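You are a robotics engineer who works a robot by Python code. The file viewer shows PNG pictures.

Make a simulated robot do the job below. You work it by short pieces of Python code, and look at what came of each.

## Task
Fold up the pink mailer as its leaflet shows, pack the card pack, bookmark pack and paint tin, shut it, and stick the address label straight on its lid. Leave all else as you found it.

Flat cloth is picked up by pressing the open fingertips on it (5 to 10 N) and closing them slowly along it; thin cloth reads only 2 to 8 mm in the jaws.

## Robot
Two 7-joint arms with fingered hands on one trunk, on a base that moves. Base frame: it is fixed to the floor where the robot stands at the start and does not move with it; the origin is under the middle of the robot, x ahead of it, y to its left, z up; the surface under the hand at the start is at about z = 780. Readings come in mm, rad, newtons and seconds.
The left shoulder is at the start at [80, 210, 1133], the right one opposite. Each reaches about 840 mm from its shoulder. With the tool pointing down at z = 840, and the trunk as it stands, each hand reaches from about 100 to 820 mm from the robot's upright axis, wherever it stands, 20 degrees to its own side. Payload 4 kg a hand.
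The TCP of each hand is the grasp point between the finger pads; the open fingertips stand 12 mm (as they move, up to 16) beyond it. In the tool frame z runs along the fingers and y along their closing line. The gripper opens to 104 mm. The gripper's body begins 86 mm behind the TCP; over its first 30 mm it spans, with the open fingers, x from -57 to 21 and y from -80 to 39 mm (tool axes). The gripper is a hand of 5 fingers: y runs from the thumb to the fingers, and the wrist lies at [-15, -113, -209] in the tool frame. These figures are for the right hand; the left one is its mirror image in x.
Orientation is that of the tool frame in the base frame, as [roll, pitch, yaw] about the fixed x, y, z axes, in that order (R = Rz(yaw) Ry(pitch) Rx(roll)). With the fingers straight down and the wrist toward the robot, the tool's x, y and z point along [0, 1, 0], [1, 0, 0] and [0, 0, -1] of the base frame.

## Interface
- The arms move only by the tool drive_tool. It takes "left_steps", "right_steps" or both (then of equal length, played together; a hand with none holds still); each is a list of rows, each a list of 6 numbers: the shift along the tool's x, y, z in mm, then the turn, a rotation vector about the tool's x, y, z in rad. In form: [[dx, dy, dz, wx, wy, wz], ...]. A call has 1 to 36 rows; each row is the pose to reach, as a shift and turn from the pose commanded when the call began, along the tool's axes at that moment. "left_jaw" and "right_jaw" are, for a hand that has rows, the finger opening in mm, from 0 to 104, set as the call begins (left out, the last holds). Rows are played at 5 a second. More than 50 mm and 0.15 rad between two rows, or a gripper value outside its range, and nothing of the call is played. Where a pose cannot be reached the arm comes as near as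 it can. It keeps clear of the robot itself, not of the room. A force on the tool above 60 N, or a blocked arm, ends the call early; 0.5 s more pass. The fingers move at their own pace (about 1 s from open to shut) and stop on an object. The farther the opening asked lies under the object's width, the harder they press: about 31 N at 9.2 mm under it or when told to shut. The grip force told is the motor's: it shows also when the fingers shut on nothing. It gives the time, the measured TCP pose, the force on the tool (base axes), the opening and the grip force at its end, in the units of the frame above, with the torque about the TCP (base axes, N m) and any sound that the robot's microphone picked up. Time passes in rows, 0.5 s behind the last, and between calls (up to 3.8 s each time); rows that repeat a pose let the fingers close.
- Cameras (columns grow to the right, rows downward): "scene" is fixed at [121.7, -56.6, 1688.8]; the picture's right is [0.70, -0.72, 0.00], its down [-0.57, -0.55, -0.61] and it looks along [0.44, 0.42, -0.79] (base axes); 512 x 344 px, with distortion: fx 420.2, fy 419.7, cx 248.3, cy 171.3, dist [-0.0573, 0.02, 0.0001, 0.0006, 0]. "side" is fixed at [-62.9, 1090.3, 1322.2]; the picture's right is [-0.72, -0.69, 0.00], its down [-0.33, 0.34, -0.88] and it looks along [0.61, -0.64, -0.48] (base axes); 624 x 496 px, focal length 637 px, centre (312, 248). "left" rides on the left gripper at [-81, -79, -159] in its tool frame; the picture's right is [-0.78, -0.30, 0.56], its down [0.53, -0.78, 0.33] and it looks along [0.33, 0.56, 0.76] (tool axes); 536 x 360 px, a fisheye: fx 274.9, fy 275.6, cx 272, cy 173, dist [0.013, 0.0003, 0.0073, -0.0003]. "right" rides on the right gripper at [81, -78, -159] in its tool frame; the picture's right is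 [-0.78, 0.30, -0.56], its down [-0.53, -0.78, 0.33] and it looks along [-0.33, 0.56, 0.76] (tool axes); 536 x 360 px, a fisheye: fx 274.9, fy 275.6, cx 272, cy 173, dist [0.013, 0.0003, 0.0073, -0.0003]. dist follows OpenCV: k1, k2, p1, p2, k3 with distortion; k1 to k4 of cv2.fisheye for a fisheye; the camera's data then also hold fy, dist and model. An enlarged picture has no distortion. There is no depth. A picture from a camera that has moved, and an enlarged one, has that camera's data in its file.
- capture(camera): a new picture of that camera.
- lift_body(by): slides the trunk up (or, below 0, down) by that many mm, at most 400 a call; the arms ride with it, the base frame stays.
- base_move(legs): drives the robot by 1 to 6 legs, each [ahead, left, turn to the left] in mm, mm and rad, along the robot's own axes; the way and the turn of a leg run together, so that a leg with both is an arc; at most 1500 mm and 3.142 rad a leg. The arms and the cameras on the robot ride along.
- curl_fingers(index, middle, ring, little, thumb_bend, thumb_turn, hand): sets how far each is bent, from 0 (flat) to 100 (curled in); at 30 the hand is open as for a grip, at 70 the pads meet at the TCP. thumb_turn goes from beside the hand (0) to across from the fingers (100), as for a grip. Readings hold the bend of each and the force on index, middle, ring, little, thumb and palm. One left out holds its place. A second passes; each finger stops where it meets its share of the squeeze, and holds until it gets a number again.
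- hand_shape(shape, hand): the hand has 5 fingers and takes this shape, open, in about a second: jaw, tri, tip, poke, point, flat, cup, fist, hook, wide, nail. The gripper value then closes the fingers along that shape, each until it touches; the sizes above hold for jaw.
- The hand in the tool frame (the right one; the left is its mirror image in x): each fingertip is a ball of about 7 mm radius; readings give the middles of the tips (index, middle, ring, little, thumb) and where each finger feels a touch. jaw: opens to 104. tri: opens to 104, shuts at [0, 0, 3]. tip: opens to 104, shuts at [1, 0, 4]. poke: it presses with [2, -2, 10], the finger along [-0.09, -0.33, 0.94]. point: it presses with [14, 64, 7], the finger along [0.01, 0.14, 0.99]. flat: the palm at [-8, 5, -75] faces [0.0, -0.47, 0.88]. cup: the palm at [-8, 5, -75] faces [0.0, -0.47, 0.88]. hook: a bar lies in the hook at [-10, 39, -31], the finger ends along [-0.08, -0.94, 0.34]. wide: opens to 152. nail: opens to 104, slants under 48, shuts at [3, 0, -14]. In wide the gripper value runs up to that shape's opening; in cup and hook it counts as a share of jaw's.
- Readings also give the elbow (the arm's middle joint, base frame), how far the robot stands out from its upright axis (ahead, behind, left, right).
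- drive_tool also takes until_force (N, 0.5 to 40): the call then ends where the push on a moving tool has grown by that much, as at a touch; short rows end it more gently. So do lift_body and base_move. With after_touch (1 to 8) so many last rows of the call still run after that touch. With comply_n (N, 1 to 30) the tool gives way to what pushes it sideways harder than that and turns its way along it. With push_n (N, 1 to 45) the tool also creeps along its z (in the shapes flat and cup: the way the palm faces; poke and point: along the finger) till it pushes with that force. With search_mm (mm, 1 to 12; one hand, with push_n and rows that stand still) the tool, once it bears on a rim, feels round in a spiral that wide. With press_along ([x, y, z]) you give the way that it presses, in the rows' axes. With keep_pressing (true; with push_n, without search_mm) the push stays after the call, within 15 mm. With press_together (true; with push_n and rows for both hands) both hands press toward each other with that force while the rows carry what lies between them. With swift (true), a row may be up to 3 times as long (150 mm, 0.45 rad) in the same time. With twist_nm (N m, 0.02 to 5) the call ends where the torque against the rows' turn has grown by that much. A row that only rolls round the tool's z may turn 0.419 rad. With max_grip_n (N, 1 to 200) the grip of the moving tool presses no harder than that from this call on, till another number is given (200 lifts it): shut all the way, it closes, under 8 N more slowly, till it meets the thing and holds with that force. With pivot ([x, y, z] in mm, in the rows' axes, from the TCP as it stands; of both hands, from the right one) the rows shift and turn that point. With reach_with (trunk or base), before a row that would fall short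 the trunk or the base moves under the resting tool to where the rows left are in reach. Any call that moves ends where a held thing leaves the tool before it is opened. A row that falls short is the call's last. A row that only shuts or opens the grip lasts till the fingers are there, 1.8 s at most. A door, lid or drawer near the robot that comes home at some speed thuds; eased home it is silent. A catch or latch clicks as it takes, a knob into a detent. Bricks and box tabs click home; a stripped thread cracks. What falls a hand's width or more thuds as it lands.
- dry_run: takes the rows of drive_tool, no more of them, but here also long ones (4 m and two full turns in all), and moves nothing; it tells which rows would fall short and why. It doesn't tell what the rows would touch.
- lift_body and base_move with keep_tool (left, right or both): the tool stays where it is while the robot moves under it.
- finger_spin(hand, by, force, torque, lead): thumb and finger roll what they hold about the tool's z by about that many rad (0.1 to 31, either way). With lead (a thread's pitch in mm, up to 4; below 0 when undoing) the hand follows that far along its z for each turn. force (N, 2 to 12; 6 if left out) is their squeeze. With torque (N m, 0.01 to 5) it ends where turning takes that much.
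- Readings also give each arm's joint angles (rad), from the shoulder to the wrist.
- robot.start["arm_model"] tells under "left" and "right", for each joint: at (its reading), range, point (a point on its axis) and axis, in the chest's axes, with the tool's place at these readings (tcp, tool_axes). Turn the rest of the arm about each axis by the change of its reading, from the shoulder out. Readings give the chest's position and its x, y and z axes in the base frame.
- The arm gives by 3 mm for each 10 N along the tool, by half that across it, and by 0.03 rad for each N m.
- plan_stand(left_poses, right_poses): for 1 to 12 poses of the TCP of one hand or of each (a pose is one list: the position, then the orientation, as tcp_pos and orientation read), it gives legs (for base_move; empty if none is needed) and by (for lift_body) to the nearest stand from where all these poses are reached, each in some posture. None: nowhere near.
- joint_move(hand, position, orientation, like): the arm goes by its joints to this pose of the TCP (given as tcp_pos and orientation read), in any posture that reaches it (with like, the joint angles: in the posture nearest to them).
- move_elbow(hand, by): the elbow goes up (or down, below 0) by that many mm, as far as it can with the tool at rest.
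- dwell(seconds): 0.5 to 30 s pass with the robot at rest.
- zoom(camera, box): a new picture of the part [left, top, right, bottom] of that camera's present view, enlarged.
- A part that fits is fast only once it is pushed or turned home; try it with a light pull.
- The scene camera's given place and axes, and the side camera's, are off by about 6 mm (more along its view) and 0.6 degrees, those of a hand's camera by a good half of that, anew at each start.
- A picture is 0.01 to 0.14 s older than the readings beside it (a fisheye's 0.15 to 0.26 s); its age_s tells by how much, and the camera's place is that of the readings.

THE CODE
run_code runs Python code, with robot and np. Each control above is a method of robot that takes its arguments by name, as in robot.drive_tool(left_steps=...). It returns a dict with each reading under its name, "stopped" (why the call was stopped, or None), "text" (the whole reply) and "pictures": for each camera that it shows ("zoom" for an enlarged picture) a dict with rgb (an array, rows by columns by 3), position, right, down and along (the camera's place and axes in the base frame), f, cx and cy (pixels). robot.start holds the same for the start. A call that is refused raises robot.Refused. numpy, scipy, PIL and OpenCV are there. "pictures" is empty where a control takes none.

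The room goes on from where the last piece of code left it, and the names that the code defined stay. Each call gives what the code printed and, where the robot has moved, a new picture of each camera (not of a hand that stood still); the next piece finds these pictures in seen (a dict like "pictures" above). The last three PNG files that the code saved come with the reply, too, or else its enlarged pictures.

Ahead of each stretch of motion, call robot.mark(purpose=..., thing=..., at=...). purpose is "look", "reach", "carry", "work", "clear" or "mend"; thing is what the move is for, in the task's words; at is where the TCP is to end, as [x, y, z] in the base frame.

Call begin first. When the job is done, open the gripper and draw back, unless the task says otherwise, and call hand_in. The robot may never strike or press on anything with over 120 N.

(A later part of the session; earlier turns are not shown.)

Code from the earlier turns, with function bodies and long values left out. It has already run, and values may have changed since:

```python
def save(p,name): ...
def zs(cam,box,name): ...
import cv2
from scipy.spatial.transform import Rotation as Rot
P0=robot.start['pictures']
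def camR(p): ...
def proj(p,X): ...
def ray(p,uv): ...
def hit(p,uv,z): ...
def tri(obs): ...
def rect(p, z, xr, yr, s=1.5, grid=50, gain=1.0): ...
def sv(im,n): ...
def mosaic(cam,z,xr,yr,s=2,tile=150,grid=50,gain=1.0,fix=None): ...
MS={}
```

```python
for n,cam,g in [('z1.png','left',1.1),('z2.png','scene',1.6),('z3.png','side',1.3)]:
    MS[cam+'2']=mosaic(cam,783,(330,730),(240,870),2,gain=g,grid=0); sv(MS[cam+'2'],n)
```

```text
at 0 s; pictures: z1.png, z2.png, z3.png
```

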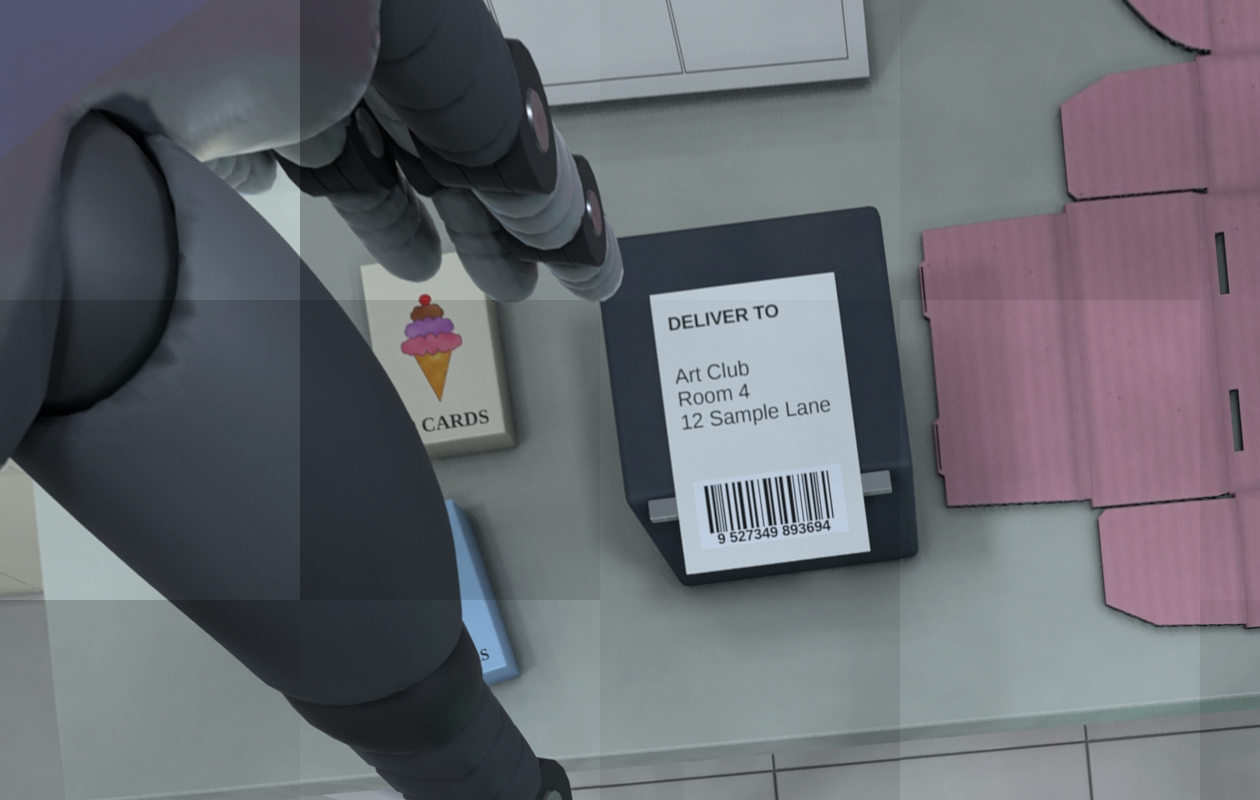

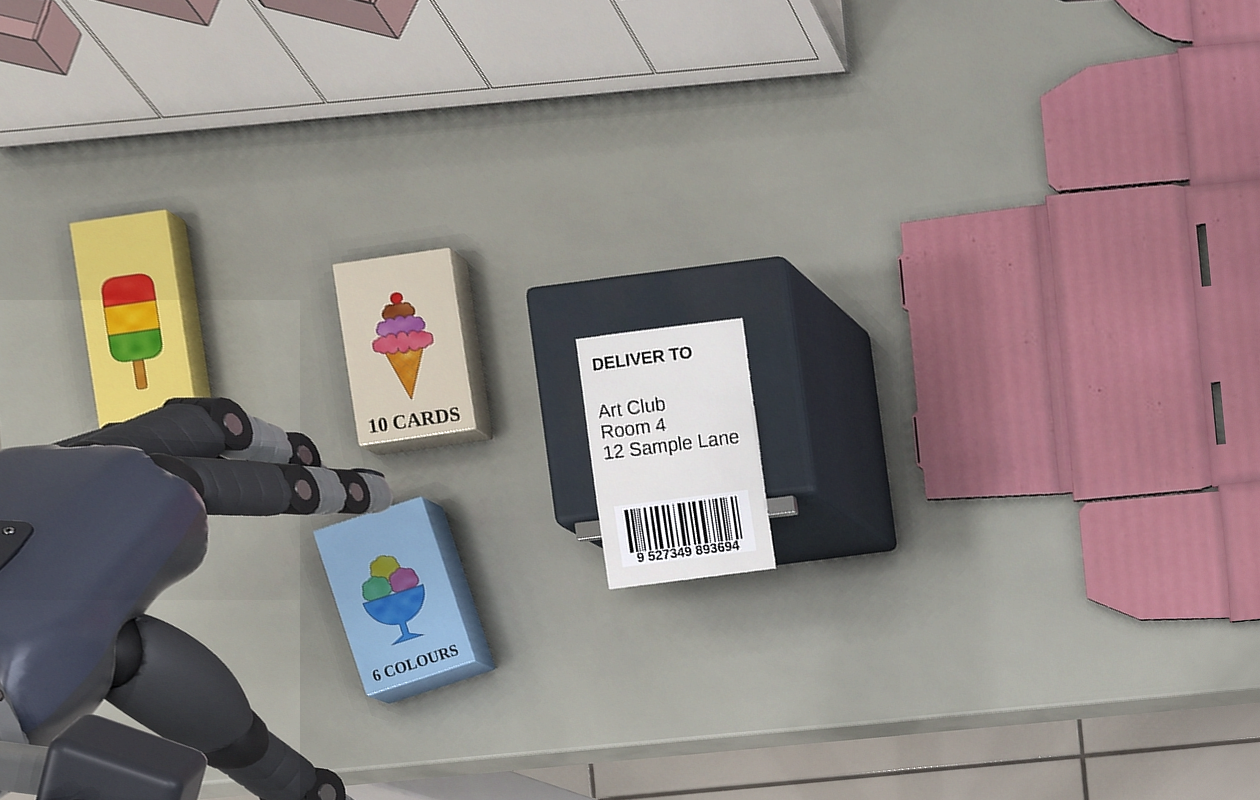

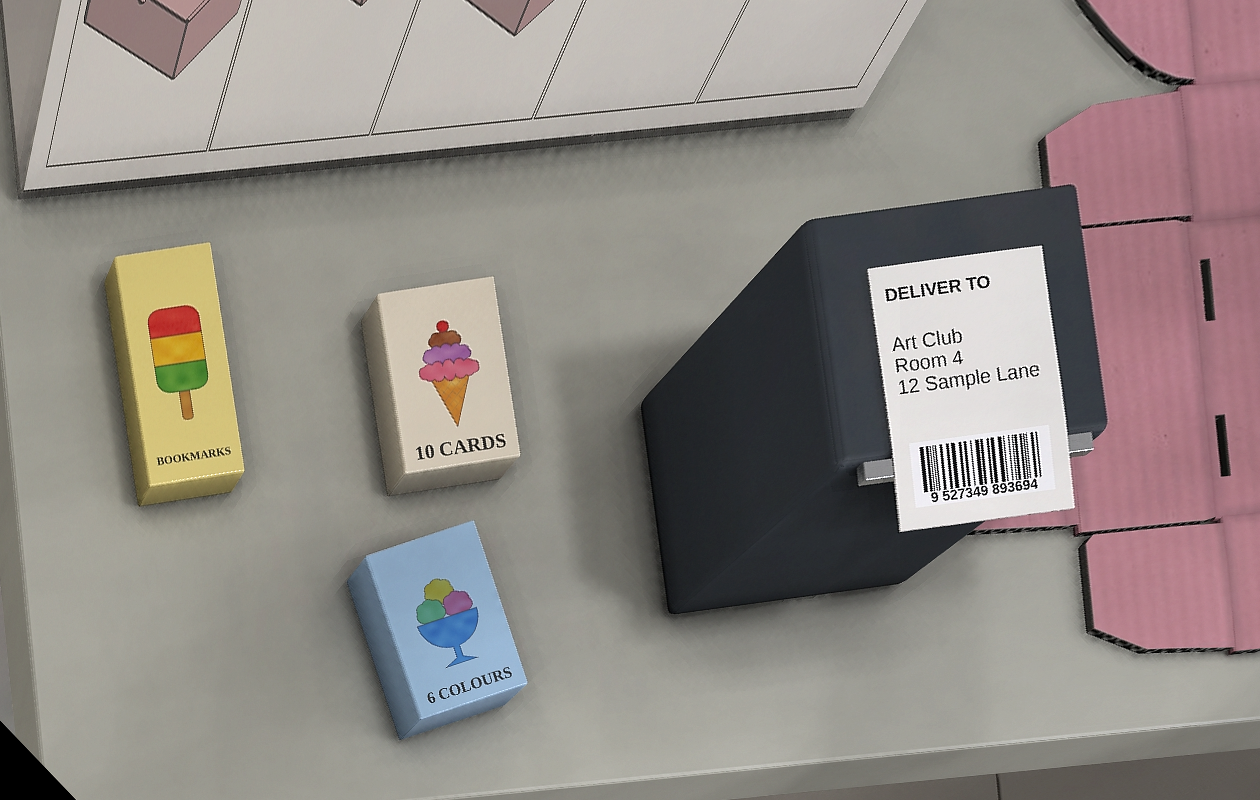

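```python
def pose(r,h):
    return np.array(r[h+'_tcp_pos'],float), Rot.from_euler('xyz',r[h+'_orientation']).as_matrix()
def tips(r,h):
    p,R=pose(r,h); return p+np.array(r[h+'_fingertips'])@R.T
S=robot.start
def ztips(cam,pts,name,m=25,fix=None,gain=1.3):
    base=robot.capture(camera=cam)['pictures'][cam]
    uv=proj(base,pts); l,t=uv.min(0)-m; r,b=uv.max(0)+m
    Hh,Ww=base['rgb'].shape[:2]
    p=robot.zoom(camera=cam,box=[int(max(l,0)),int(max(t,0)),int(min(r,Ww)),int(min(b,Hh))])['pictures']['zoom']
    q=fix(cam,p) if fix else p
    im=np.clip(p['rgb']*gain,0,255).astype(np.uint8).copy()
    for X in pts:
        u=proj(q,X); rad=7*q['f']/np.linalg.norm(X-q['position'])
        cv2.circle(im,(int(round(u[0])),int(round(u[1]))),int(rad),(0,255,0),1)
    print(cam,proj(q,pts).round(1).tolist())
    if name: sv(im,name)
    return p,im
Z={}
Z['sideL'],a=ztips('side',tips(S,'left'),None,m=15)
Z['sideR'],b=ztips('side',tips(S,'right')[:4],None,m=20)
sv(np.hstack([a,b]),'z1.png')
Z['sceneL'],a=ztips('scene',tips(S,'left'),None,m=12,gain=2)
Z['sceneR'],b=ztips('scene',tips(S,'right')[4:],None,m=25,gain=2)
sv(np.hstack([a,b]),'z2.png')
Z['LL'],a=ztips('left',tips(S,'left'),None,m=22)
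Z['RR'],b=ztips('right',tips(S,'right'),None,m=22)
sv(np.hstack([a,b]),'z3.png')
```

```text
side [[180.2, 203.6], [140.1, 220.1], [95.1, 223.6], [72.9, 173.9], [558.2, 324.7]]
side [[241.2, 324.5], [281.4, 312.7], [330.1, 281.0], [385.3, 180.6]]
scene [[374.2, 146.7], [353.0, 126.4], [330.9, 98.9], [294.5, 57.5], [142.6, 290.9]]
scene [[261.5, 175.6]]
left [[300.3, 59.8], [262.1, 85.8], [216.1, 106.1], [144.1, 121.9], [416.1, 448.8]]
right [[242.3, 60.9], [280.7, 86.6], [324.7, 110.8], [396.4, 121.1], [121.8, 450.3]]
at 0 s; pictures: z1.png, z2.png, z3.png
```

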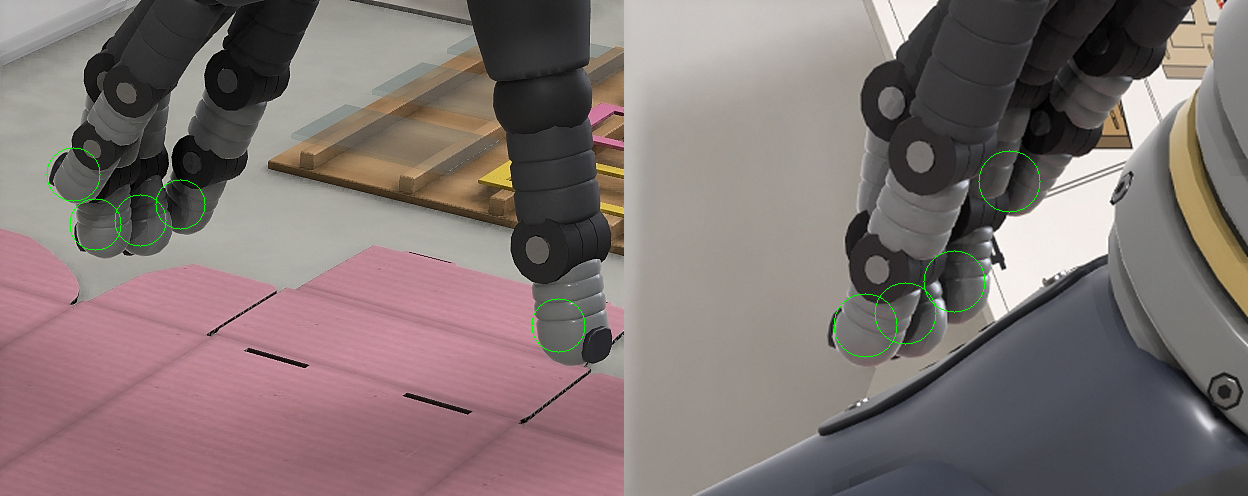

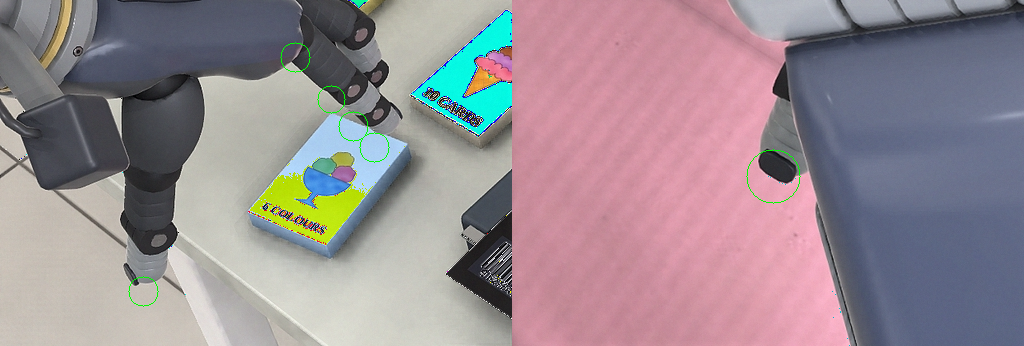

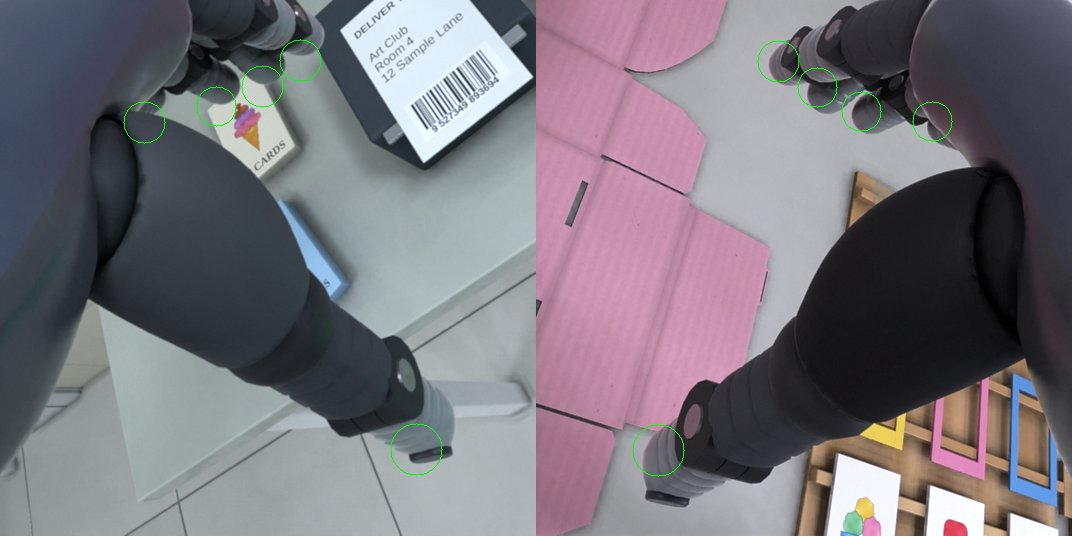

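```python
from scipy.optimize import least_squares
def mo1(cam,c,r): return np.array([950-r/2,440-c/2,783.])
def mo2(cam,c,r): return np.array([730-r/2,870-c/2,783.])
F={}
def add(name,m,**kw):
    for cam,(c,r) in kw.items(): F.setdefault(name,[]).append((cam,P0[cam],proj(P0[cam],m(cam,c,r))))
add('b_sLB',mo1,right=(365.5,719),scene=(343,695),side=(348,729.5)); add('b_sLB',mo2,left=(1222,263))
add('b_sLF',mo1,right=(380,875),scene=(358,853),side=(363.5,885)); add('b_sLF',mo2,left=(1236.5,420))
add('b_sRB',mo1,right=(802.5,678),side=(783.5,687))
add('b_sRF',mo1,right=(817,834.5),scene=(799,813.5),side=(799,842.5))
add('b_dL',mo1,right=(218,292),scene=(194,260),side=(197,304))
add('b_dR',mo1,right=(871,227),scene=(854,202),side=(848,239))
add('b_dR2',mo1,right=(881,334),scene=(863,312),side=(858,343))
add('b_lidR',mo1,right=(749,184),scene=(731,157),side=(725,197))
add('b_lidL',mo1,right=(330,225),scene=(307,195),side=(308,238))
add('b_iRB',mo1,right=(1094,592),scene=(1076,571),side=(1072,600))
add('b_iLB',mo1,right=(68,688),scene=(41,662)); add('b_iLB',mo2,left=(923,230))
add('b_iLF',mo2,left=(948,505),scene=(927,498))
add('b_fL',mo1,right=(392,1081),scene=(370,1060),side=(374,1089))
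add('b_fR',mo1,right=(843,1040),scene=(826,1019),side=(824,1045))
add('b_eFR',mo1,right=(980,991),scene=(962,971),side=(961,995))
add('b_eFL',mo1,right=(250,1059),scene=(227,1039),side=(233,1069)); add('b_eFL',mo2,left=(1107,604))
add('b_eBL',mo1,right=(205,562),scene=(181,537),side=(186,576)); add('b_eBL',mo2,left=(1062,106))
add('lab_BL',mo2,left=(650,295),scene=(576,339),side=(868,268))
add('lab_BR',mo2,left=(834,272),scene=(743,318),side=(1042,246))
add('lab_FL',mo2,left=(686,574),scene=(609,589),side=(900,531))
add('lab_FR',mo2,left=(870,551),scene=(776,568),side=(1074,508))
add('card_BL',mo2,left=(361,266),scene=(333,264),side=(378,294))
add('card_BR',mo2,scene=(450,248),side=(493,277))
add('card_FL',mo2,scene=(359,444),side=(405,472))
add('card_FR',mo2,left=(503,431),scene=(476,427),side=(520,456))
add('cherry',mo2,left=(425,300),scene=(396,298),side=(442,326))
add('tin_BL',mo2,scene=(314,532),side=(367,556))
add('tin_BR',mo2,scene=(422,497),side=(474,521))
add('tin_FL',mo2,scene=(367,695),side=(420,719))
add('tin_FR',mo2,scene=(476,659),side=(527,683))
add('bm_BL',mo2,scene=(70,224),side=(116,257))
add('bm_BR',mo2,scene=(166,210),side=(210,243))
add('leaf',mo2,left=(848,57),scene=(817,58),side=(857,87))
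TL,TR=tips(S,'left'),tips(S,'right')
pl,Rl=pose(S,'left'); pr,Rr=pose(S,'right')
K=[('side',Z['sideL'],(181,209),TL[0],1),('side',Z['sideL'],(142,229),TL[1],1),('side',Z['sideL'],(101,230),TL[2],1),
 ('side',Z['sideR'],(245,332),TR[0],1),('side',Z['sideR'],(290,324),TR[1],1),('side',Z['sideR'],(332,290),TR[2],1),
 ('scene',Z['sceneL'],(384,117),TL[0],1),('scene',Z['sceneL'],(147,266),TL[4]+Rl@[0,-3,2],1.5),('scene',Z['sceneR'],(272,158),TR[4]+Rr@[0,-3,2],2),
 ('left',Z['LL'],(304,45),TL[0],1),('left',Z['LL'],(264,68),TL[1],1),('left',Z['LL'],(219,85),TL[2],1),
 ('right',Z['RR'],(243,64),TR[0],1),('right',Z['RR'],(281,91),TR[1],1),('right',Z['RR'],(327,115),TR[2],1)]
cams=['scene','side','left','right']; names=list(F)
FR={n:[(c,)+ray(p,uv) for c,p,uv in F[n]] for n in names}
KR=[(c,)+ray(p,uv)+(X,s) for c,p,uv,X,s in K]
X0=np.array([tri([(p,uv) for c,p,uv in F[n]])[0] for n in names])
def res(x):
    C={c:(x[6*i:6*i+3],Rot.from_rotvec(x[6*i+3:6*i+6]).as_matrix()) for i,c in enumerate(cams)}
    zb=x[24]; X=x[25:].reshape(-1,3); out=[]
    for i,c in enumerate(cams):
        k=1 if i<2 else .55
        out+=list(x[6*i:6*i+3]/(5*k))+list(x[6*i+3:6*i+6]/(0.008*k))
    for n,Xn in zip(names,X):
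        for c,o,v in FR[n]: out+=list(np.cross(C[c][1]@v,Xn-o-C[c][0])/0.4)
        if n.startswith('b_'): out.append((Xn[2]-zb)/0.3)
    for c,o,v,Xk,s in KR: out+=list(np.cross(C[c][1]@v,Xk-o-C[c][0])/s)
    return np.array(out)
sol=least_squares(res,np.r_[np.zeros(24),783,X0.ravel()],x_scale='jac')
x=sol.x; print('rms',np.sqrt(np.mean(sol.fun**2)),'zb',x[24])
cov=np.linalg.inv(sol.jac.T@sol.jac); print('sd zb',cov[24,24]**.5,'sd pt',np.sqrt(np.diag(cov)[25:28]))
for i,c in enumerate(cams): print(c,x[6*i:6*i+3].round(1),np.degrees(x[6*i+3:6*i+6]).round(2))
PT={n:X for n,X in zip(names,x[25:].reshape(-1,3))}
for n in names: print(n,PT[n].round(1))
print(sol.fun[-45:].round(1))
CAL={}
for i,c in enumerate(cams):
    R0=camR(P0[c]); dR=Rot.from_rotvec(x[6*i+3:6*i+6]).as_matrix()
    if i<2: CAL[c]=(x[6*i:6*i+3],dR)
    else:
        Rt=pose(S,c)[1]; CAL[c]=(Rt.T@x[6*i:6*i+3],Rt.T@dR@Rt)
```

```text
rms 0.46887455689826346 zb 781.0398465969541
sd zb 0.8483236893398256 sd pt [0.72883945 0.58578576 0.86442902]
scene [-5.7 -3.6 -2.5] [-0.31  0.12  0.26]
side [0.7 1.8 2.9] [ 0.05 -0.06 -0.05]
left [-5.3  2.7  1.5] [-0.23  0.44  0.21]
right [ 0.8 -0.2 -0.4] [ 0.33 -0.03  0.26]
b_sLB [591.5 260.8 781.1]
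b_sLF [513.1 253.1 781.1]
b_sRB [612.6  41.3 781.1]
b_sRF [534.2  33.7 781.1]
b_dL [806.9 336.  781.1]
b_dR [839.    7.9 781. ]
b_dR2 [785.3   3.1 781. ]
b_lidR [860.8  69.2 781. ]
b_lidL [840.1 279.8 781. ]
b_iRB [ 656.1 -104.   781.1]
b_iLB [606.9 411.  781. ]
b_iLF [469.9 397.9 781. ]
b_fL [410.  246.9 780.9]
b_fR [431.9  20.2 780.9]
b_eFR [456.5 -47.9 781.1]
b_eFL [420.4 318.1 781. ]
b_eBL [669.7 341.7 781. ]
lab_BL [512.8 520.8 854.6]
lab_BR [522.7 444.9 854.5]
lab_FL [398.9 506.1 853.7]
lab_FR [408.9 429.9 853.6]
card_BL [579.6 685.4 789.7]
card_BR [588.  628.2 789.6]
card_FL [491.  672.2 789.9]
card_FR [499.4 615.3 790. ]
cherry [562.9 654.  790.2]
tin_BL [447.1 692.7 791.9]
tin_BR [464.5 639.8 791.9]
tin_FL [366.9 666.4 791.7]
tin_FR [385.  613.3 791.4]
bm_BL [598.8 815.1 789. ]
bm_BR [606.1 768.2 788.8]
leaf [682.1 447.7 790.2]
[ 0.5  0.8 -0.9 -0.2  0.2 -0.7  0.6  0.3  0.2  0.8  0.5  0.1  0.3 -0.1
  1.1  0.4  0.3 -0.2 -0.   1.4  1.1 -0.1  0.6  0.5  2.   0.1  1.1  0.3
 -1.9 -0.6  0.1 -0.8 -0.3  0.5 -0.   0.4 -0.7 -0.2 -0.5 -0.8 -0.6 -0.3
 -0.4 -0.2 -0.2]
at 0 s; pictures: none, as the robot has not moved
```

```python
LAST=dict(S)
def fix(cam,p,r=None):
    r=r or LAST
    q=dict(p); t,dR=CAL[cam]
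    if cam in('left','right'):
        Rt=pose(r,cam)[1]; t=Rt@t; dR=Rt@dR@Rt.T
    q['position']=np.array(p['position'])+t
    for k in('right','down','along'): q[k]=dR@np.array(p[k])
    return q
def Rz(a): return Rot.from_euler('z',a).as_matrix()
def Rx(a): return Rot.from_euler('x',a).as_matrix()
def Ry(a): return Rot.from_euler('y',a).as_matrix()
D=np.radians
BOX={'o':np.array([562.85,147.2,778.3]),'a':D(5.5)}
def W(b): return BOX['o']+np.asarray(b,float)@Rz(BOX['a']).T
def B(w): return (np.asarray(w,float)-BOX['o'])@Rz(BOX['a'])
def pmos(cam,f,ar,br,s=2,tile=150,grid=20,gain=1.0):
    # f(a,b)->world; a runs up, b runs left
    base=fix(cam,robot.capture(camera=cam)['pictures'][cam])
    Hh,Ww=base['rgb'].shape[:2]
    H=int((ar[1]-ar[0])*s); Wd=int((br[1]-br[0])*s)
    A,Bb=np.meshgrid(ar[1]-np.arange(H)/s,br[1]-np.arange(Wd)/s,indexing='ij')
    X=f(A,Bb); out=np.zeros((H,Wd,3),np.uint8); t=int(tile*s)
    for i in range(0,H,t):
        for j in range(0,Wd,t):
            Xi=X[i:i+t,j:j+t]; uv=proj(base,Xi[::8,::8]).reshape(-1,2)
            l,tp=uv.min(0)-6; r,b=uv.max(0)+6
            l=max(l,0);tp=max(tp,0);r=min(r,Ww);b=min(b,Hh)
            if r-l<10 or b-tp<10: continue
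            try: p=fix(cam,robot.zoom(camera=cam,box=[int(l),int(tp),int(r),int(b)])['pictures']['zoom'])
            except Exception as e: continue
            uv=proj(p,Xi).astype(np.float32)
            out[i:i+t,j:j+t]=cv2.remap(p['rgb'],uv[...,0],uv[...,1],cv2.INTER_CUBIC)
    im=np.clip(out.astype(float)*gain,0,255).astype(np.uint8)
    if grid:
        for x in range(int(np.ceil(ar[0]/grid)*grid),int(ar[1]),grid):
            r=int(round((ar[1]-x)*s)); cv2.putText(im,str(x),(0,r+4),0,0.35,(255,255,0),1)
            for y in range(int(np.ceil(br[0]/grid)*grid),int(br[1]),grid):
                c=int(round((br[1]-y)*s)); cv2.drawMarker(im,(c,r),(0,255,255),cv2.MARKER_CROSS,3,1)
        for y in range(int(np.ceil(br[0]/grid)*grid),int(br[1]),grid):
            c=int(round((br[1]-y)*s)); cv2.putText(im,str(y),(c-10,H-3),0,0.35,(255,255,0),1)
    return im
def top(cam,h,ur,vr,**k): return pmos(cam,lambda a,b:W(np.stack([a,b,np.full_like(a,h)],-1)),ur,vr,**k)
sv(top('right',2.7,(-200,400),(-280,280),2,gain=1.2),'z1.png')
sv(top('scene',2.7,(-200,180),(0,320),3,gain=1.6),'z2.png')
for n in names: print(n,B(PT[n]).round(1))
```

```text
Traceback (most recent call last):
  File "code12", line 45, in <module>
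    sv(top('right',2.7,(-200,400),(-280,280),2,gain=1.2),'z1.png')
       ~~~^^^^^^^^^^^^^^^^^^^^^^^^^^^^^^^^^^^^^^^^^^^^^^
TypeError: top() takes 4 positional arguments but 5 were given
at 0 s; pictures: none, as the robot has not moved
```

```python
sv(top('right',2.7,(-200,400),(-280,280),s=2,gain=1.2),'z1.png')
sv(top('scene',2.7,(-200,180),(0,320),s=3,gain=1.6),'z2.png')
for n in names: print(n,B(PT[n]).round(1))
```

```text
b_sLB [ 39.4 110.4   2.8]
b_sLF [-39.4 110.2   2.8]
b_sRB [  39.4 -110.2    2.8]
b_sRF [ -39.4 -110.2    2.8]
b_dL [261.  164.5   2.8]
b_dR [ 261.5 -165.2    2.7]
b_dR2 [ 207.6 -164.8    2.7]
b_lidR [ 289.1 -106.2    2.7]
b_lidL [288.7 105.4   2.7]
b_iRB [  68.8 -259.     2.8]
b_iLB [ 69.1 258.4   2.7]
b_iLF [-68.5 258.4   2.7]
b_fL [-142.6  113.9    2.6]
b_fR [-142.6 -113.8    2.6]
b_eFR [-124.6 -184.     2.8]
b_eFL [-125.4  183.8    2.7]
b_eBL [125.  183.4   2.7]
lab_BL [-14.  376.7  76.3]
lab_BR [-11.4 300.1  76.2]
lab_FL [-128.8  372.9   75.4]
lab_FR [-126.1  296.2   75.3]
card_BL [ 68.2 534.1  11.4]
card_BR [ 71.1 476.4  11.3]
card_FL [-21.2 529.5  11.6]
card_FR [-18.3 472.   11.7]
cherry [ 48.6 504.5  11.9]
tin_BL [-63.  554.1  13.6]
tin_BR [-50.7 499.7  13.6]
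tin_FL [-145.2  535.6   13.4]
tin_FR [-132.4  481.    13.1]
bm_BL [ 99.8 661.4  10.7]
bm_BR [102.6 614.   10.5]
leaf [147.5 287.7  11.9]
at 0 s; pictures: z1.png, z2.png
```

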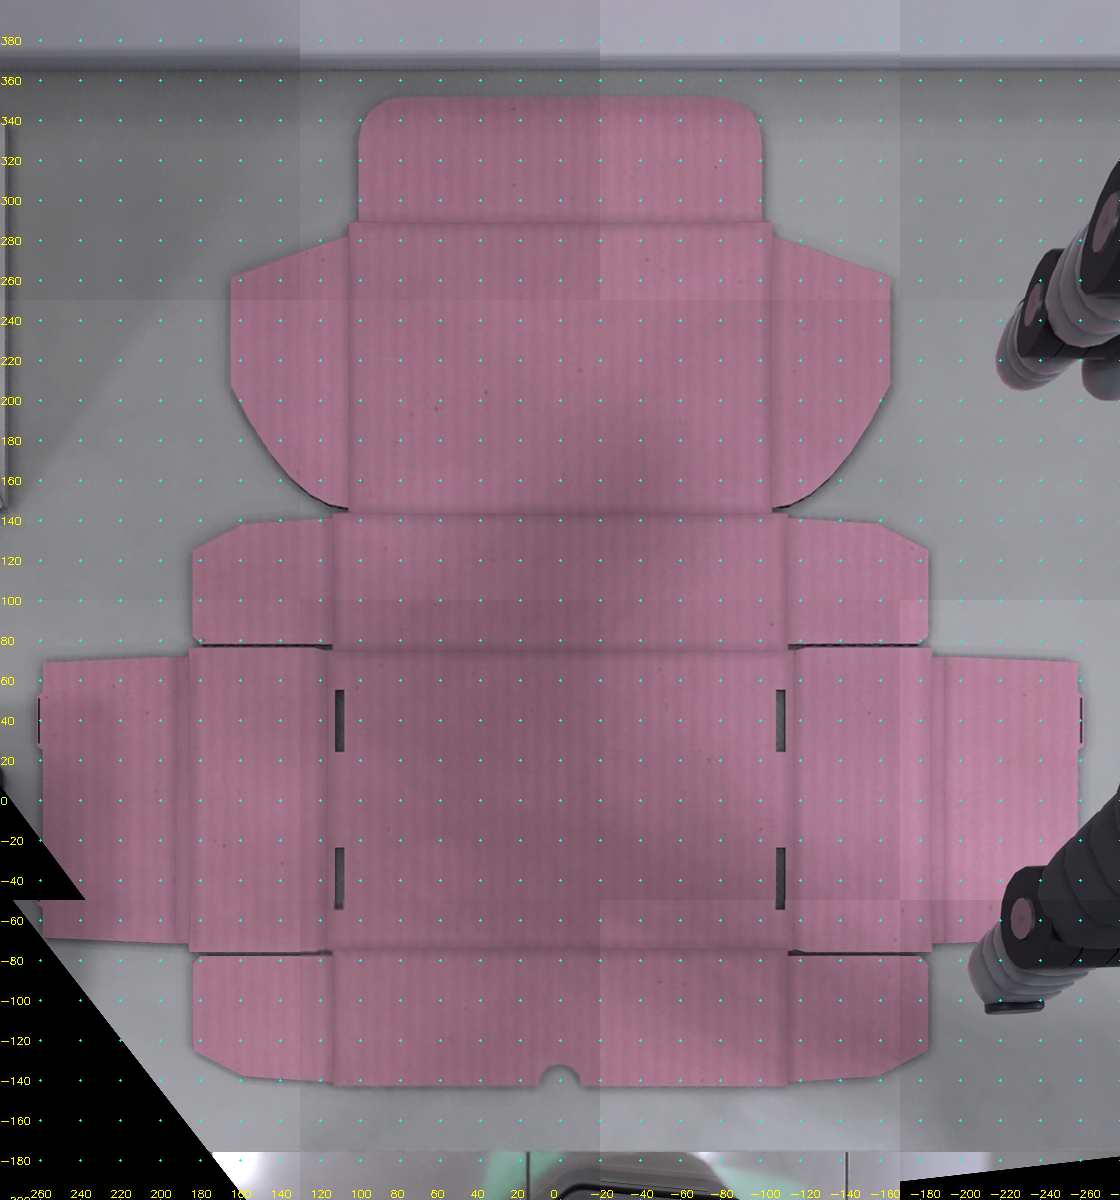

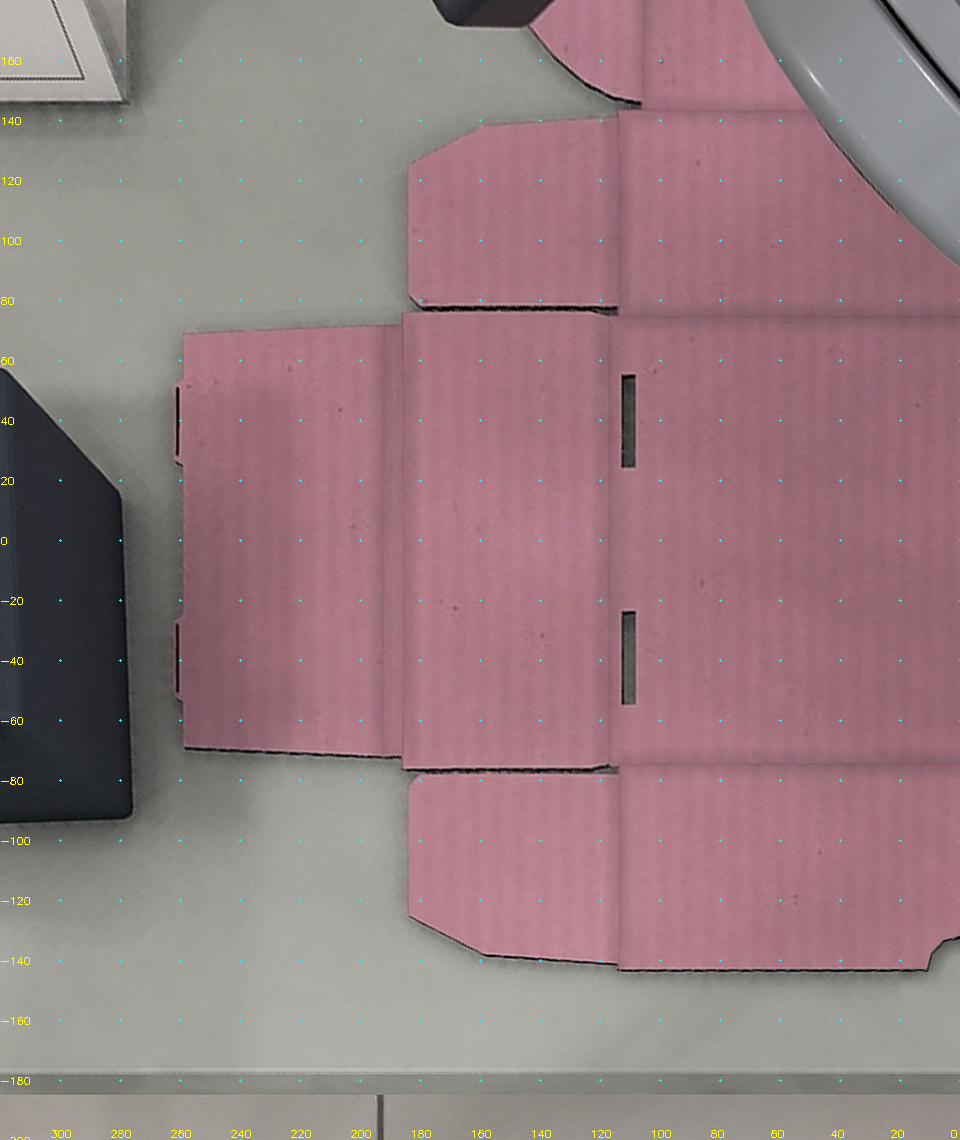

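```python
AM=S['arm_model']
def fk(h,q,full=False):
    m=AM[h]; R=np.eye(3); t=np.zeros(3); pts=[]; axs=[]
    for i in range(7):
        a=np.array(m['axis'][i]); a=a/np.linalg.norm(a); p=np.array(m['point'][i])
        pts.append(R@p+t); axs.append(R@a)
        th=q[i]-m['at'][i]; Kx=np.array([[0,-a[2],a[1]],[a[2],0,-a[0]],[-a[1],a[0],0]])
        Ri=np.eye(3)+np.sin(th)*Kx+(1-np.cos(th))*Kx@Kx
        t=t+R@(p-Ri@p); R=R@Ri
    P=R@np.array(m['tcp'])+t; RR=R@np.array(m['tool_axes']).T
    return (P,RR,np.array(pts),np.array(axs)) if full else (P,RR)
def ik(h,P,R,q0,it=80,center=0.15):
    rg=np.array(AM[h]['range']); q=np.array(q0,float); mid=rg.mean(1); hw=(rg[:,1]-rg[:,0])/2
    for k in range(it):
        p,r,pts,axs=fk(h,q,True)
        e=np.r_[(P-p)/300,Rot.from_matrix(R@r.T).as_rotvec()]
        J=np.vstack([np.cross(axs,p-pts).T/300,axs.T])
        Ji=J.T@np.linalg.inv(J@J.T+1e-3*np.eye(6))
        g=-((q-mid)/hw)**5*center*(k<it-10)
        dq=Ji@e+(np.eye(7)-np.linalg.pinv(J)@J)@g
        q=np.clip(q+dq*min(1,0.3/max(abs(dq).max(),1e-9)),rg[:,0],rg[:,1])
    p,r=fk(h,q)
    return q,np.linalg.norm(P-p),np.linalg.norm(Rot.from_matrix(R@r.T).as_rotvec()),np.minimum(q-rg[:,0],rg[:,1]-q).min()
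R0=np.array([[0,1,0],[1,0,0],[0,0,-1.]]).T
def ORI(yaw=0,pitch=0,roll=0):
    # box frame; yaw: heading of thumb->fingers; pitch>0: fingers point more forward; roll>0: tips swing to the left
    return Rz(D(yaw))@Rx(D(roll))@Ry(-D(pitch))@R0
tests=[('right',(-115,-45,10),ORI(0,10)),('right',(0,-45,70),ORI(0,0)),('right',(300,-130,10),ORI(90,10)),('right',(120,-130,220),ORI(90,30)),('right',(120,-130,60),ORI(90,30)),
 ('right',(0,-230,10),ORI(90,0)),('right',(0,-60,140),ORI(90,0)),('right',(0,-80,30),ORI(90,0)),('right',(0,-80,30),ORI(0,0)),('right',(50,0,280),ORI(0,20)),
 ('left',(20,40,10),ORI(-60,0)),('left',(0,230,10),ORI(-90,0)),('left',(0,60,140),ORI(-90,0)),('left',(40,640,10),ORI(90,0)),('left',(40,640,10),ORI(0,0)),('left',(40,640,10),ORI(-85,0)),('left',(-100,520,10),ORI(-75,0)),('left',(-100,520,10),ORI(100,0)),('left',(0,-60,20),ORI(-90,0)),('left',(-120,335,75),ORI(0,80))]
qn={'right':[-0.2,0.6,-0.6,1.2,0.2,-1.2,0.5],'left':[0.0,-0.4,1.5,1.4,1.0,-1.2,0.0]}
print(AM['left']['range'])
for U,dz in [(490,0),(490,120),(450,120),(490,220)]:
    print('U',U,'dz',dz)
    ch=np.array([-U,0,1132.5+dz-778.3]); s=''
    for h,P,R in tests:
        best=None
        for q0 in (S[h+'_joint angles'],):
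            q,ep,er,mg=ik(h,np.array(P)-ch,R,q0)
        s+=' %s'%('%.2f'%mg if ep<3 and er<.02 else 'X%d'%ep)
    print(s)
```

```text
[[-1.8675, 1.8675], [-1.15192, 2.16421], [-2.56563, 2.56563], [0.03491, 2.56563], [-2.86234, 2.86234], [-2.00713, 2.00713], [-3.00197, 3.00197]]
U 490 dz 0
 0.47 0.31 X403 0.31 0.29 0.51 0.58 0.61 0.46 0.18 X209 X110 X188 X155 X77 X204 X3 0.11 X295 X10
U 490 dz 120
 0.77 0.69 X462 0.35 X138 0.57 0.63 0.70 0.85 0.41 X204 X130 X202 X211 X103 X179 X32 0.10 X292 0.05
U 450 dz 120
 0.67 0.67 X405 0.41 0.08 0.54 0.63 0.66 0.86 0.34 X157 X77 X165 X138 X86 X150 0.10 0.31 X256 X14
U 490 dz 220
 0.81 1.00 X529 X46 X273 0.47 0.71 0.72 1.17 0.69 X224 X170 X203 X298 X222 X232 X108 X15 X305 0.04
at 0 s; pictures: none, as the robot has not moved
```

```python
qn={'right':[[-0.2,1.0,-0.6,1.3,0.25,-1.5,0.7],[0.3,1.2,-1.2,1.3,1.0,-1.2,0.],[-0.5,1.2,0,0.8,0,-1.2,0.]]}
qn['left']=[list(np.array(q)*[-1,1,-1,1,-1,1,-1]) for q in qn['right']]
print(fk('left',qn['left'][0])[0],fk('right',qn['right'][0])[0])
def bestik(h,P,R,seeds=None):
    o=[ik(h,P,R,q0) for q0 in (seeds or qn[h])]
    return min(o,key=lambda t:max(t[1]-2,0)+100*max(t[2]-.01,0)-t[3])
for U,dz in [(490,0),(490,120),(450,120),(490,220)]:
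    print('U',U,'dz',dz)
    ch=np.array([-U,0,1132.5+dz-778.3]); s=''
    for h,P,R in tests:
        q,ep,er,mg=bestik(h,np.array(P)-ch,R)
        s+=' %s'%('%.2f'%mg if ep<3 and er<.02 else 'X%d'%ep)
    print(s)
```

```text
[ 582.85478409  481.46485327 -206.37044582] [ 578.11396506   90.65945688 -202.44649243]
U 490 dz 0
 0.47 0.49 X368 0.33 0.29 0.57 0.62 0.70 0.53 0.45 0.58 0.45 0.55 0.60 0.40 X362 0.24 0.84 0.60 0.64
U 490 dz 120
 0.80 0.74 X409 0.37 X145 0.67 0.73 0.81 0.89 0.57 0.85 0.47 0.52 0.03 X140 X398 0.33 0.97 0.78 0.42
U 450 dz 120
 0.74 0.71 X349 0.43 0.08 0.67 0.74 0.81 0.87 0.50 0.82 0.42 0.50 0.48 0.12 X389 0.28 0.95 0.75 0.32
U 490 dz 220
 0.96 1.06 X488 X46 X254 0.47 0.82 0.72 1.21 0.82 0.81 0.46 0.58 X53 X76 X428 X108 0.91 0.47 0.09
at 0 s; pictures: none, as the robot has not moved
```

```python
print(fk('left',qn['right'][0])[0])
qn['left']=[list(q) for q in qn['right']]
LOG=[]
def upd(r,show=True):
    LAST.update({k:v for k,v in r.items() if k!='pictures'}); LOG.append({k:v for k,v in r.items() if k!='pictures'})
    if r.get('stopped'): print('STOPPED:',r['stopped'])
    return r
robot.mark(purpose='reach',thing='pink mailer',at=W((25,70,10)).round().tolist())
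r=upd(robot.base_move(legs=[[80,96,0.096]]))
print(r['text'])
```

```text
[ 577.98957108  -93.74500402 -202.73397823]
clock: 1.9
left_tcp_pos: [341.1, 601.0, 1038.8]
left_orientation: [-3.139, 0.001, 1.667]
left_contact_force: [-0.2, 0.0, -0.1]
left_torque: [0.0, 0.02, 0.02]
left_finger_gap: 103.8
left_grasp_force: 0.1
left_shape: jaw
left_bend: [30.0, 30.0, 30.0, 30.0, 30.0, 97.0]
left_finger forces: [0.0, 0.1, 0.0, 0.0, 0.0, 0.0]
left_fingertips: [[-5.8, 57.5, 3.4], [10.7, 58.3, 3.6], [28.0, 60.0, 0.1], [43.4, 56.4, -18.6], [0.0, -58.7, 2.0]]
left_joint angles: [-1.436, -1.161, 2.508, 1.876, 1.407, -1.902, -0.113]
left_elbow: [64.3, 573.7, 997.3]
right_tcp_pos: [597.4, 203.1, 1046.5]
right_orientation: [-3.139, 0.002, 1.666]
right_contact_force: [0.0, -0.9, -0.4]
right_torque: [0.0, 0.01, -0.05]
right_finger_gap: 103.6
right_grasp_force: 0.1
right_shape: jaw
right_bend: [30.0, 30.0, 30.0, 30.0, 30.0, 97.0]
right_finger forces: [0.1, 0.1, 0.1, 0.1, 0.1, 0.0]
right_fingertips: [[5.8, 58.1, 3.1], [-11.0, 59.3, 3.7], [-27.9, 58.8, -0.1], [-43.1, 57.3, -18.6], [1.0, -59.0, 1.9]]
right_joint angles: [-0.241, 1.279, -0.613, 1.398, 0.251, -2.011, 0.792]
right_elbow: [441.8, -18.4, 1030.3]
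trunk travel left (down, up): [-508.0, 332.0]
robot x, y, heading: [75.2, 97.5, 0.094]
stands out: [606.0, 270.0, 539.0, 286.0]
chest position: [75.9, 101.1, 1132.6]
chest axes: [[0.9954, 0.0959, -0.0019], [-0.0959, 0.9954, -0.0015], [0.0017, 0.0017, 1.0]]
at 2 s; pictures: scene, right, left, side
```

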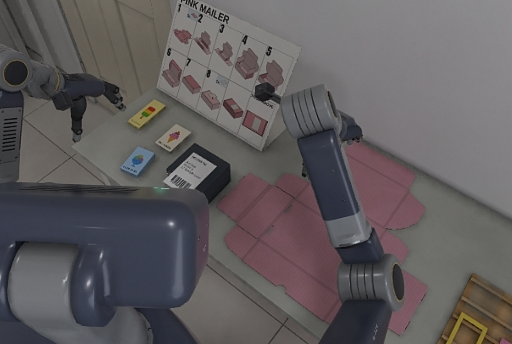

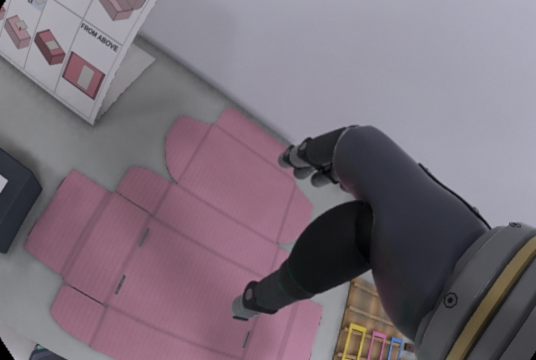

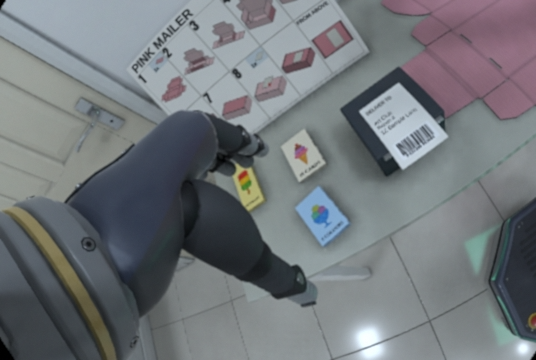

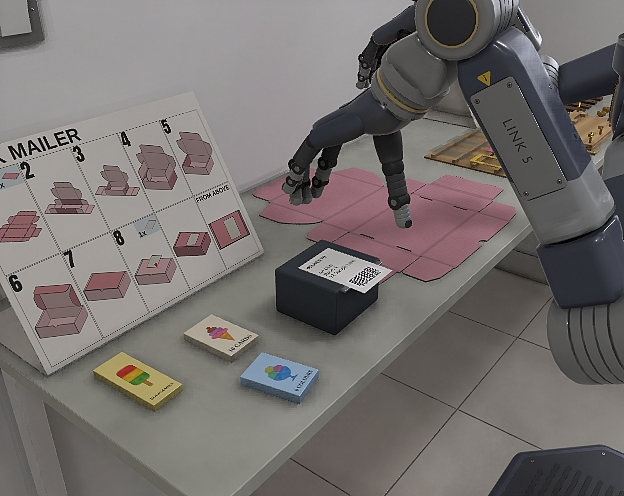

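```python
from scipy.spatial.transform import Slerp
TAB={'o':BOX['o'].copy(),'a':BOX['a']}   # fixed table frame = first place of the blank
def TW(b): return TAB['o']+np.asarray(b,float)@Rz(TAB['a']).T
def TB(w): return (np.asarray(w,float)-TAB['o'])@Rz(TAB['a'])
def WR(R): return Rz(BOX['a'])@R
CMD={h:pose(LAST,h) for h in('left','right')}
def sync(*hs):
    for h in hs: CMD[h]=pose(LAST,h)
def path(h,wps,step=40,rstep=0.13,n=None):
    # wps: list of (pos,R[,step]) in the base frame -> list of poses
    out=[]; p0,r0=CMD[h]
    for w in wps:
        p1,r1=np.array(w[0],float),w[1]; st=w[2] if len(w)>2 else step
        rv=Rot.from_matrix(r0.T@r1).as_rotvec()
        k=max(1,int(np.ceil(np.linalg.norm(p1-p0)/st-1e-6)),int(np.ceil(np.linalg.norm(rv)/rstep)))
        for i in range(1,k+1): out.append((p0+(p1-p0)*i/k, r0@Rot.from_rotvec(rv*i/k).as_matrix()))
        p0,r0=p1,r1
    return out
def stretch(h,ps,n):
    if len(ps)==n: return ps
    al=[CMD[h]]+ps; t=np.linspace(0,len(ps),n+1)[1:]
    sl=Slerp(np.arange(len(al)),Rot.from_matrix([a[1] for a in al])); P=np.array([a[0] for a in al])
    return [(np.array([np.interp(x,np.arange(len(al)),P[:,j]) for j in range(3)]),sl(x).as_matrix()) for x in t]
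def rows(h,ps):
    p0,r0=CMD[h]
    return [np.r_[r0.T@(p-p0),Rot.from_matrix(r0.T@r).as_rotvec()].round(4).tolist() for p,r in ps]
def brief(r,hs=('left','right')):
    for h in hs:
        p,R=pose(r,h)
        print(h,'tcp',B(p).round(1),'cmd err',(B(p)-B(CMD[h][0])).round(1),'rot err %.3f'%np.linalg.norm(Rot.from_matrix(R.T@CMD[h][1]).as_rotvec()),'F',(np.array(r[h+'_contact_force'])@Rz(BOX['a'])).round(1),'gap',r[h+'_finger_gap'],'ff',r[h+'_finger forces'])
        print('   tips',B(tips(r,h)).round(1).tolist())
    t=r['text'].split('\n')
    for l in t:
        if not (l.startswith('left_') or l.startswith('right_') or l.startswith('chest') or l.startswith('stands') or l.startswith('trunk') or l.startswith('robot x') or l.startswith('clock')): print('  >',l)
def go(left=None,right=None,dry=False,quiet=False,**kw):
    ps={h:v for h,v in(('left',left),('right',right)) if v}
    n=max(len(v) for v in ps.values())
    ps={h:stretch(h,v,n) for h,v in ps.items()}
    a={h+'_steps':rows(h,v) for h,v in ps.items()}
    if dry:
        r=robot.dry_run(**a); print(n,'rows:',r['text']); return r
    r=upd(robot.drive_tool(**a,**kw))
    for h,v in ps.items(): CMD[h]=v[-1]
    if not quiet: brief(r,list(ps))
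    if r.get('stopped') or 'push_n' in kw or 'comply_n' in kw: sync(*ps)
    return r
def chest(r=None):
    r=r or LAST; return np.array(r['chest position']),np.array(r['chest axes']).T
def ikw(h,P,R,seeds=None):
    c,Rc=chest(); return bestik(h,Rc.T@(P-c),Rc.T@R,seeds)
def eul(R): return Rot.from_matrix(R).as_euler('xyz').tolist()
Lp=(W((-20,130,170)),WR(ORI(-70)))
q,ep,er,mg=ikw('left',*Lp); print(q.round(2),ep,er,mg)
c,Rc=chest(); q0=np.array(LAST['left_joint angles'])
for t in np.linspace(0,1,9):
    p,R,pts,_=fk('left',q0+(q-q0)*t,True); print(B(c+Rc@p).round(),'elbow',B(c+Rc@pts[3]).round(),'wrist',B(c+Rc@pts[5]).round())
go(left=path('left',[(W((-40,230,200)),WR(ORI(-50))),(W((25,70,60)),WR(ORI(-70))),(W((25,70,15)),WR(ORI(-70)))]),right=path('right',[(W((-120,-75,60)),WR(ORI(0)))]),dry=True)
```

```text
[ 0.88  1.32 -1.25  1.69  1.64 -1.34 -0.48] 2.4116620165382783e-13 9.364978925843202e-17 0.6695401524255435
[-180.  471.  261.] elbow [-459.  474.  220.] wrist [-294.  486.  471.]
[-224.  412.  108.] elbow [-518.  402.  150.] wrist [-291.  512.  313.]
[-223.  282.   33.] elbow [-528.  313.   97.] wrist [-280.  461.  179.]
[-170.  149.   56.] elbow [-486.  235.   64.] wrist [-224.  372.  122.]
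[-106.   62.  146.] elbow [-407.  195.   54.] wrist [-143.  297.  155.]
[-68.  18. 244.] elbow [-316.  207.   70.] wrist [-79. 256. 249.]
[-54.   1. 289.] elbow [-242.  267.  113.] wrist [-55. 233. 345.]
[-37.  24. 256.] elbow [-214.  358.  183.] wrist [-50. 219. 394.]
[-20. 130. 170.] elbow [-241.  443.  274.] wrist [-45. 242. 379.]
16 rows: left hand would fall short: row 7, 8, 9, 10, 11, 12, 13, 14, 15, 16 (row 7: joint 1, 2 at its end (1 is at the shoulder); short by 24.0 mm and 0.07 rad; another posture of the arm reaches the last pose; with reach_with the robot looks for a place from which the rows are in reach)
left fingertips at the last pose, as now bent (base frame): [[600.0, 163.0, 791.0], [616.0, 170.0, 790.0], [632.0, 176.0, 794.0], [644.0, 185.0, 813.0], [555.0, 271.0, 792.0]]
right fingertips at the last pose, as now bent (base frame): [[507.0, 72.0, 834.0], [510.0, 56.0, 833.0], [512.0, 39.0, 837.0], [511.0, 24.0, 856.0], [391.0, 55.0, 835.0]]
at 2 s; pictures: scene, side
```

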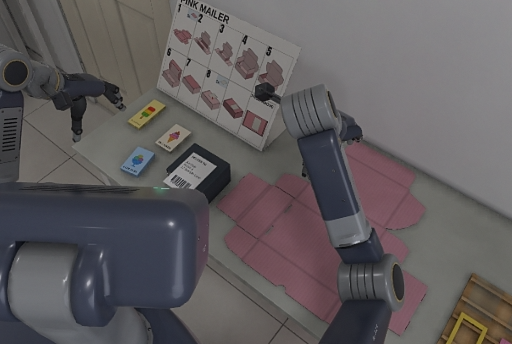

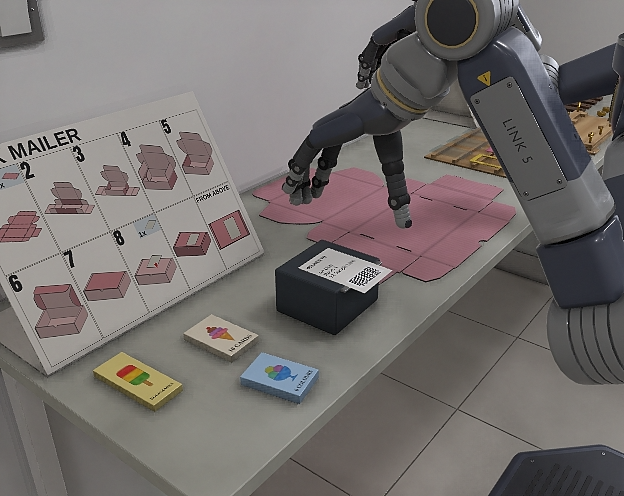

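```python
robot.mark(purpose='reach',thing='front wall of the pink mailer',at=W((-130,-75,45)).round().tolist())
r=upd(robot.hand_shape(shape='nail',hand='right')); print(r['right_fingertips'],r['right_bend'])
r=go(right=path('right',[(W((-130,-75,45)),WR(ORI(0)))],step=35),right_jaw=36)
print(r['right_fingertips'],r['right_bend'],r['right_joint angles'])
p,im=ztips('side',tips(r,'right'),'z1.png',m=22,fix=fix)
p,im=ztips('right',tips(r,'right')[[0,4]],'z2.png',m=35,fix=fix)
```

```text
[[0.3, 58.6, 2.6], [-9.8, -4.5, -41.8], [-24.2, -7.1, -51.6], [-35.8, -9.2, -56.1], [1.0, -59.0, 1.9]] [31.0, 90.0, 93.0, 92.0, 33.0, 97.0]
right tcp [-132.4  -75.    44.9] cmd err [-2.4  0.  -0.1] rot err 0.001 F [-0.4 -0.7  0.2] gap 36.1 ff [0.0, 0.1, 0.0, 0.0, 0.0, 0.0]
   tips [[-107.6, -73.0, 58.9], [-136.9, -83.7, 92.2], [-139.5, -100.2, 99.8], [-140.5, -111.2, 107.0], [-158.7, -74.4, 60.0]]
  > right joints allow a turn about the tool's z of: [0.349, -4.538]
[[2.0, 24.8, -14.0], [-8.8, -4.5, -47.3], [-25.3, -7.1, -54.9], [-36.3, -8.1, -62.1], [0.5, -26.3, -15.1]] [67.0, 93.0, 95.0, 96.0, 46.0, 100.0] [0.834, 0.51, -1.721, 2.236, -0.033, -1.772, 0.995]
side [[226.1, 319.5], [354.1, 225.3], [390.2, 185.2], [412.7, 151.2], [397.8, 359.2]]
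right [[306.5, 137.3], [234.5, 394.6]]
at 6 s; pictures: scene, right, side, z1.png, z2.png
```

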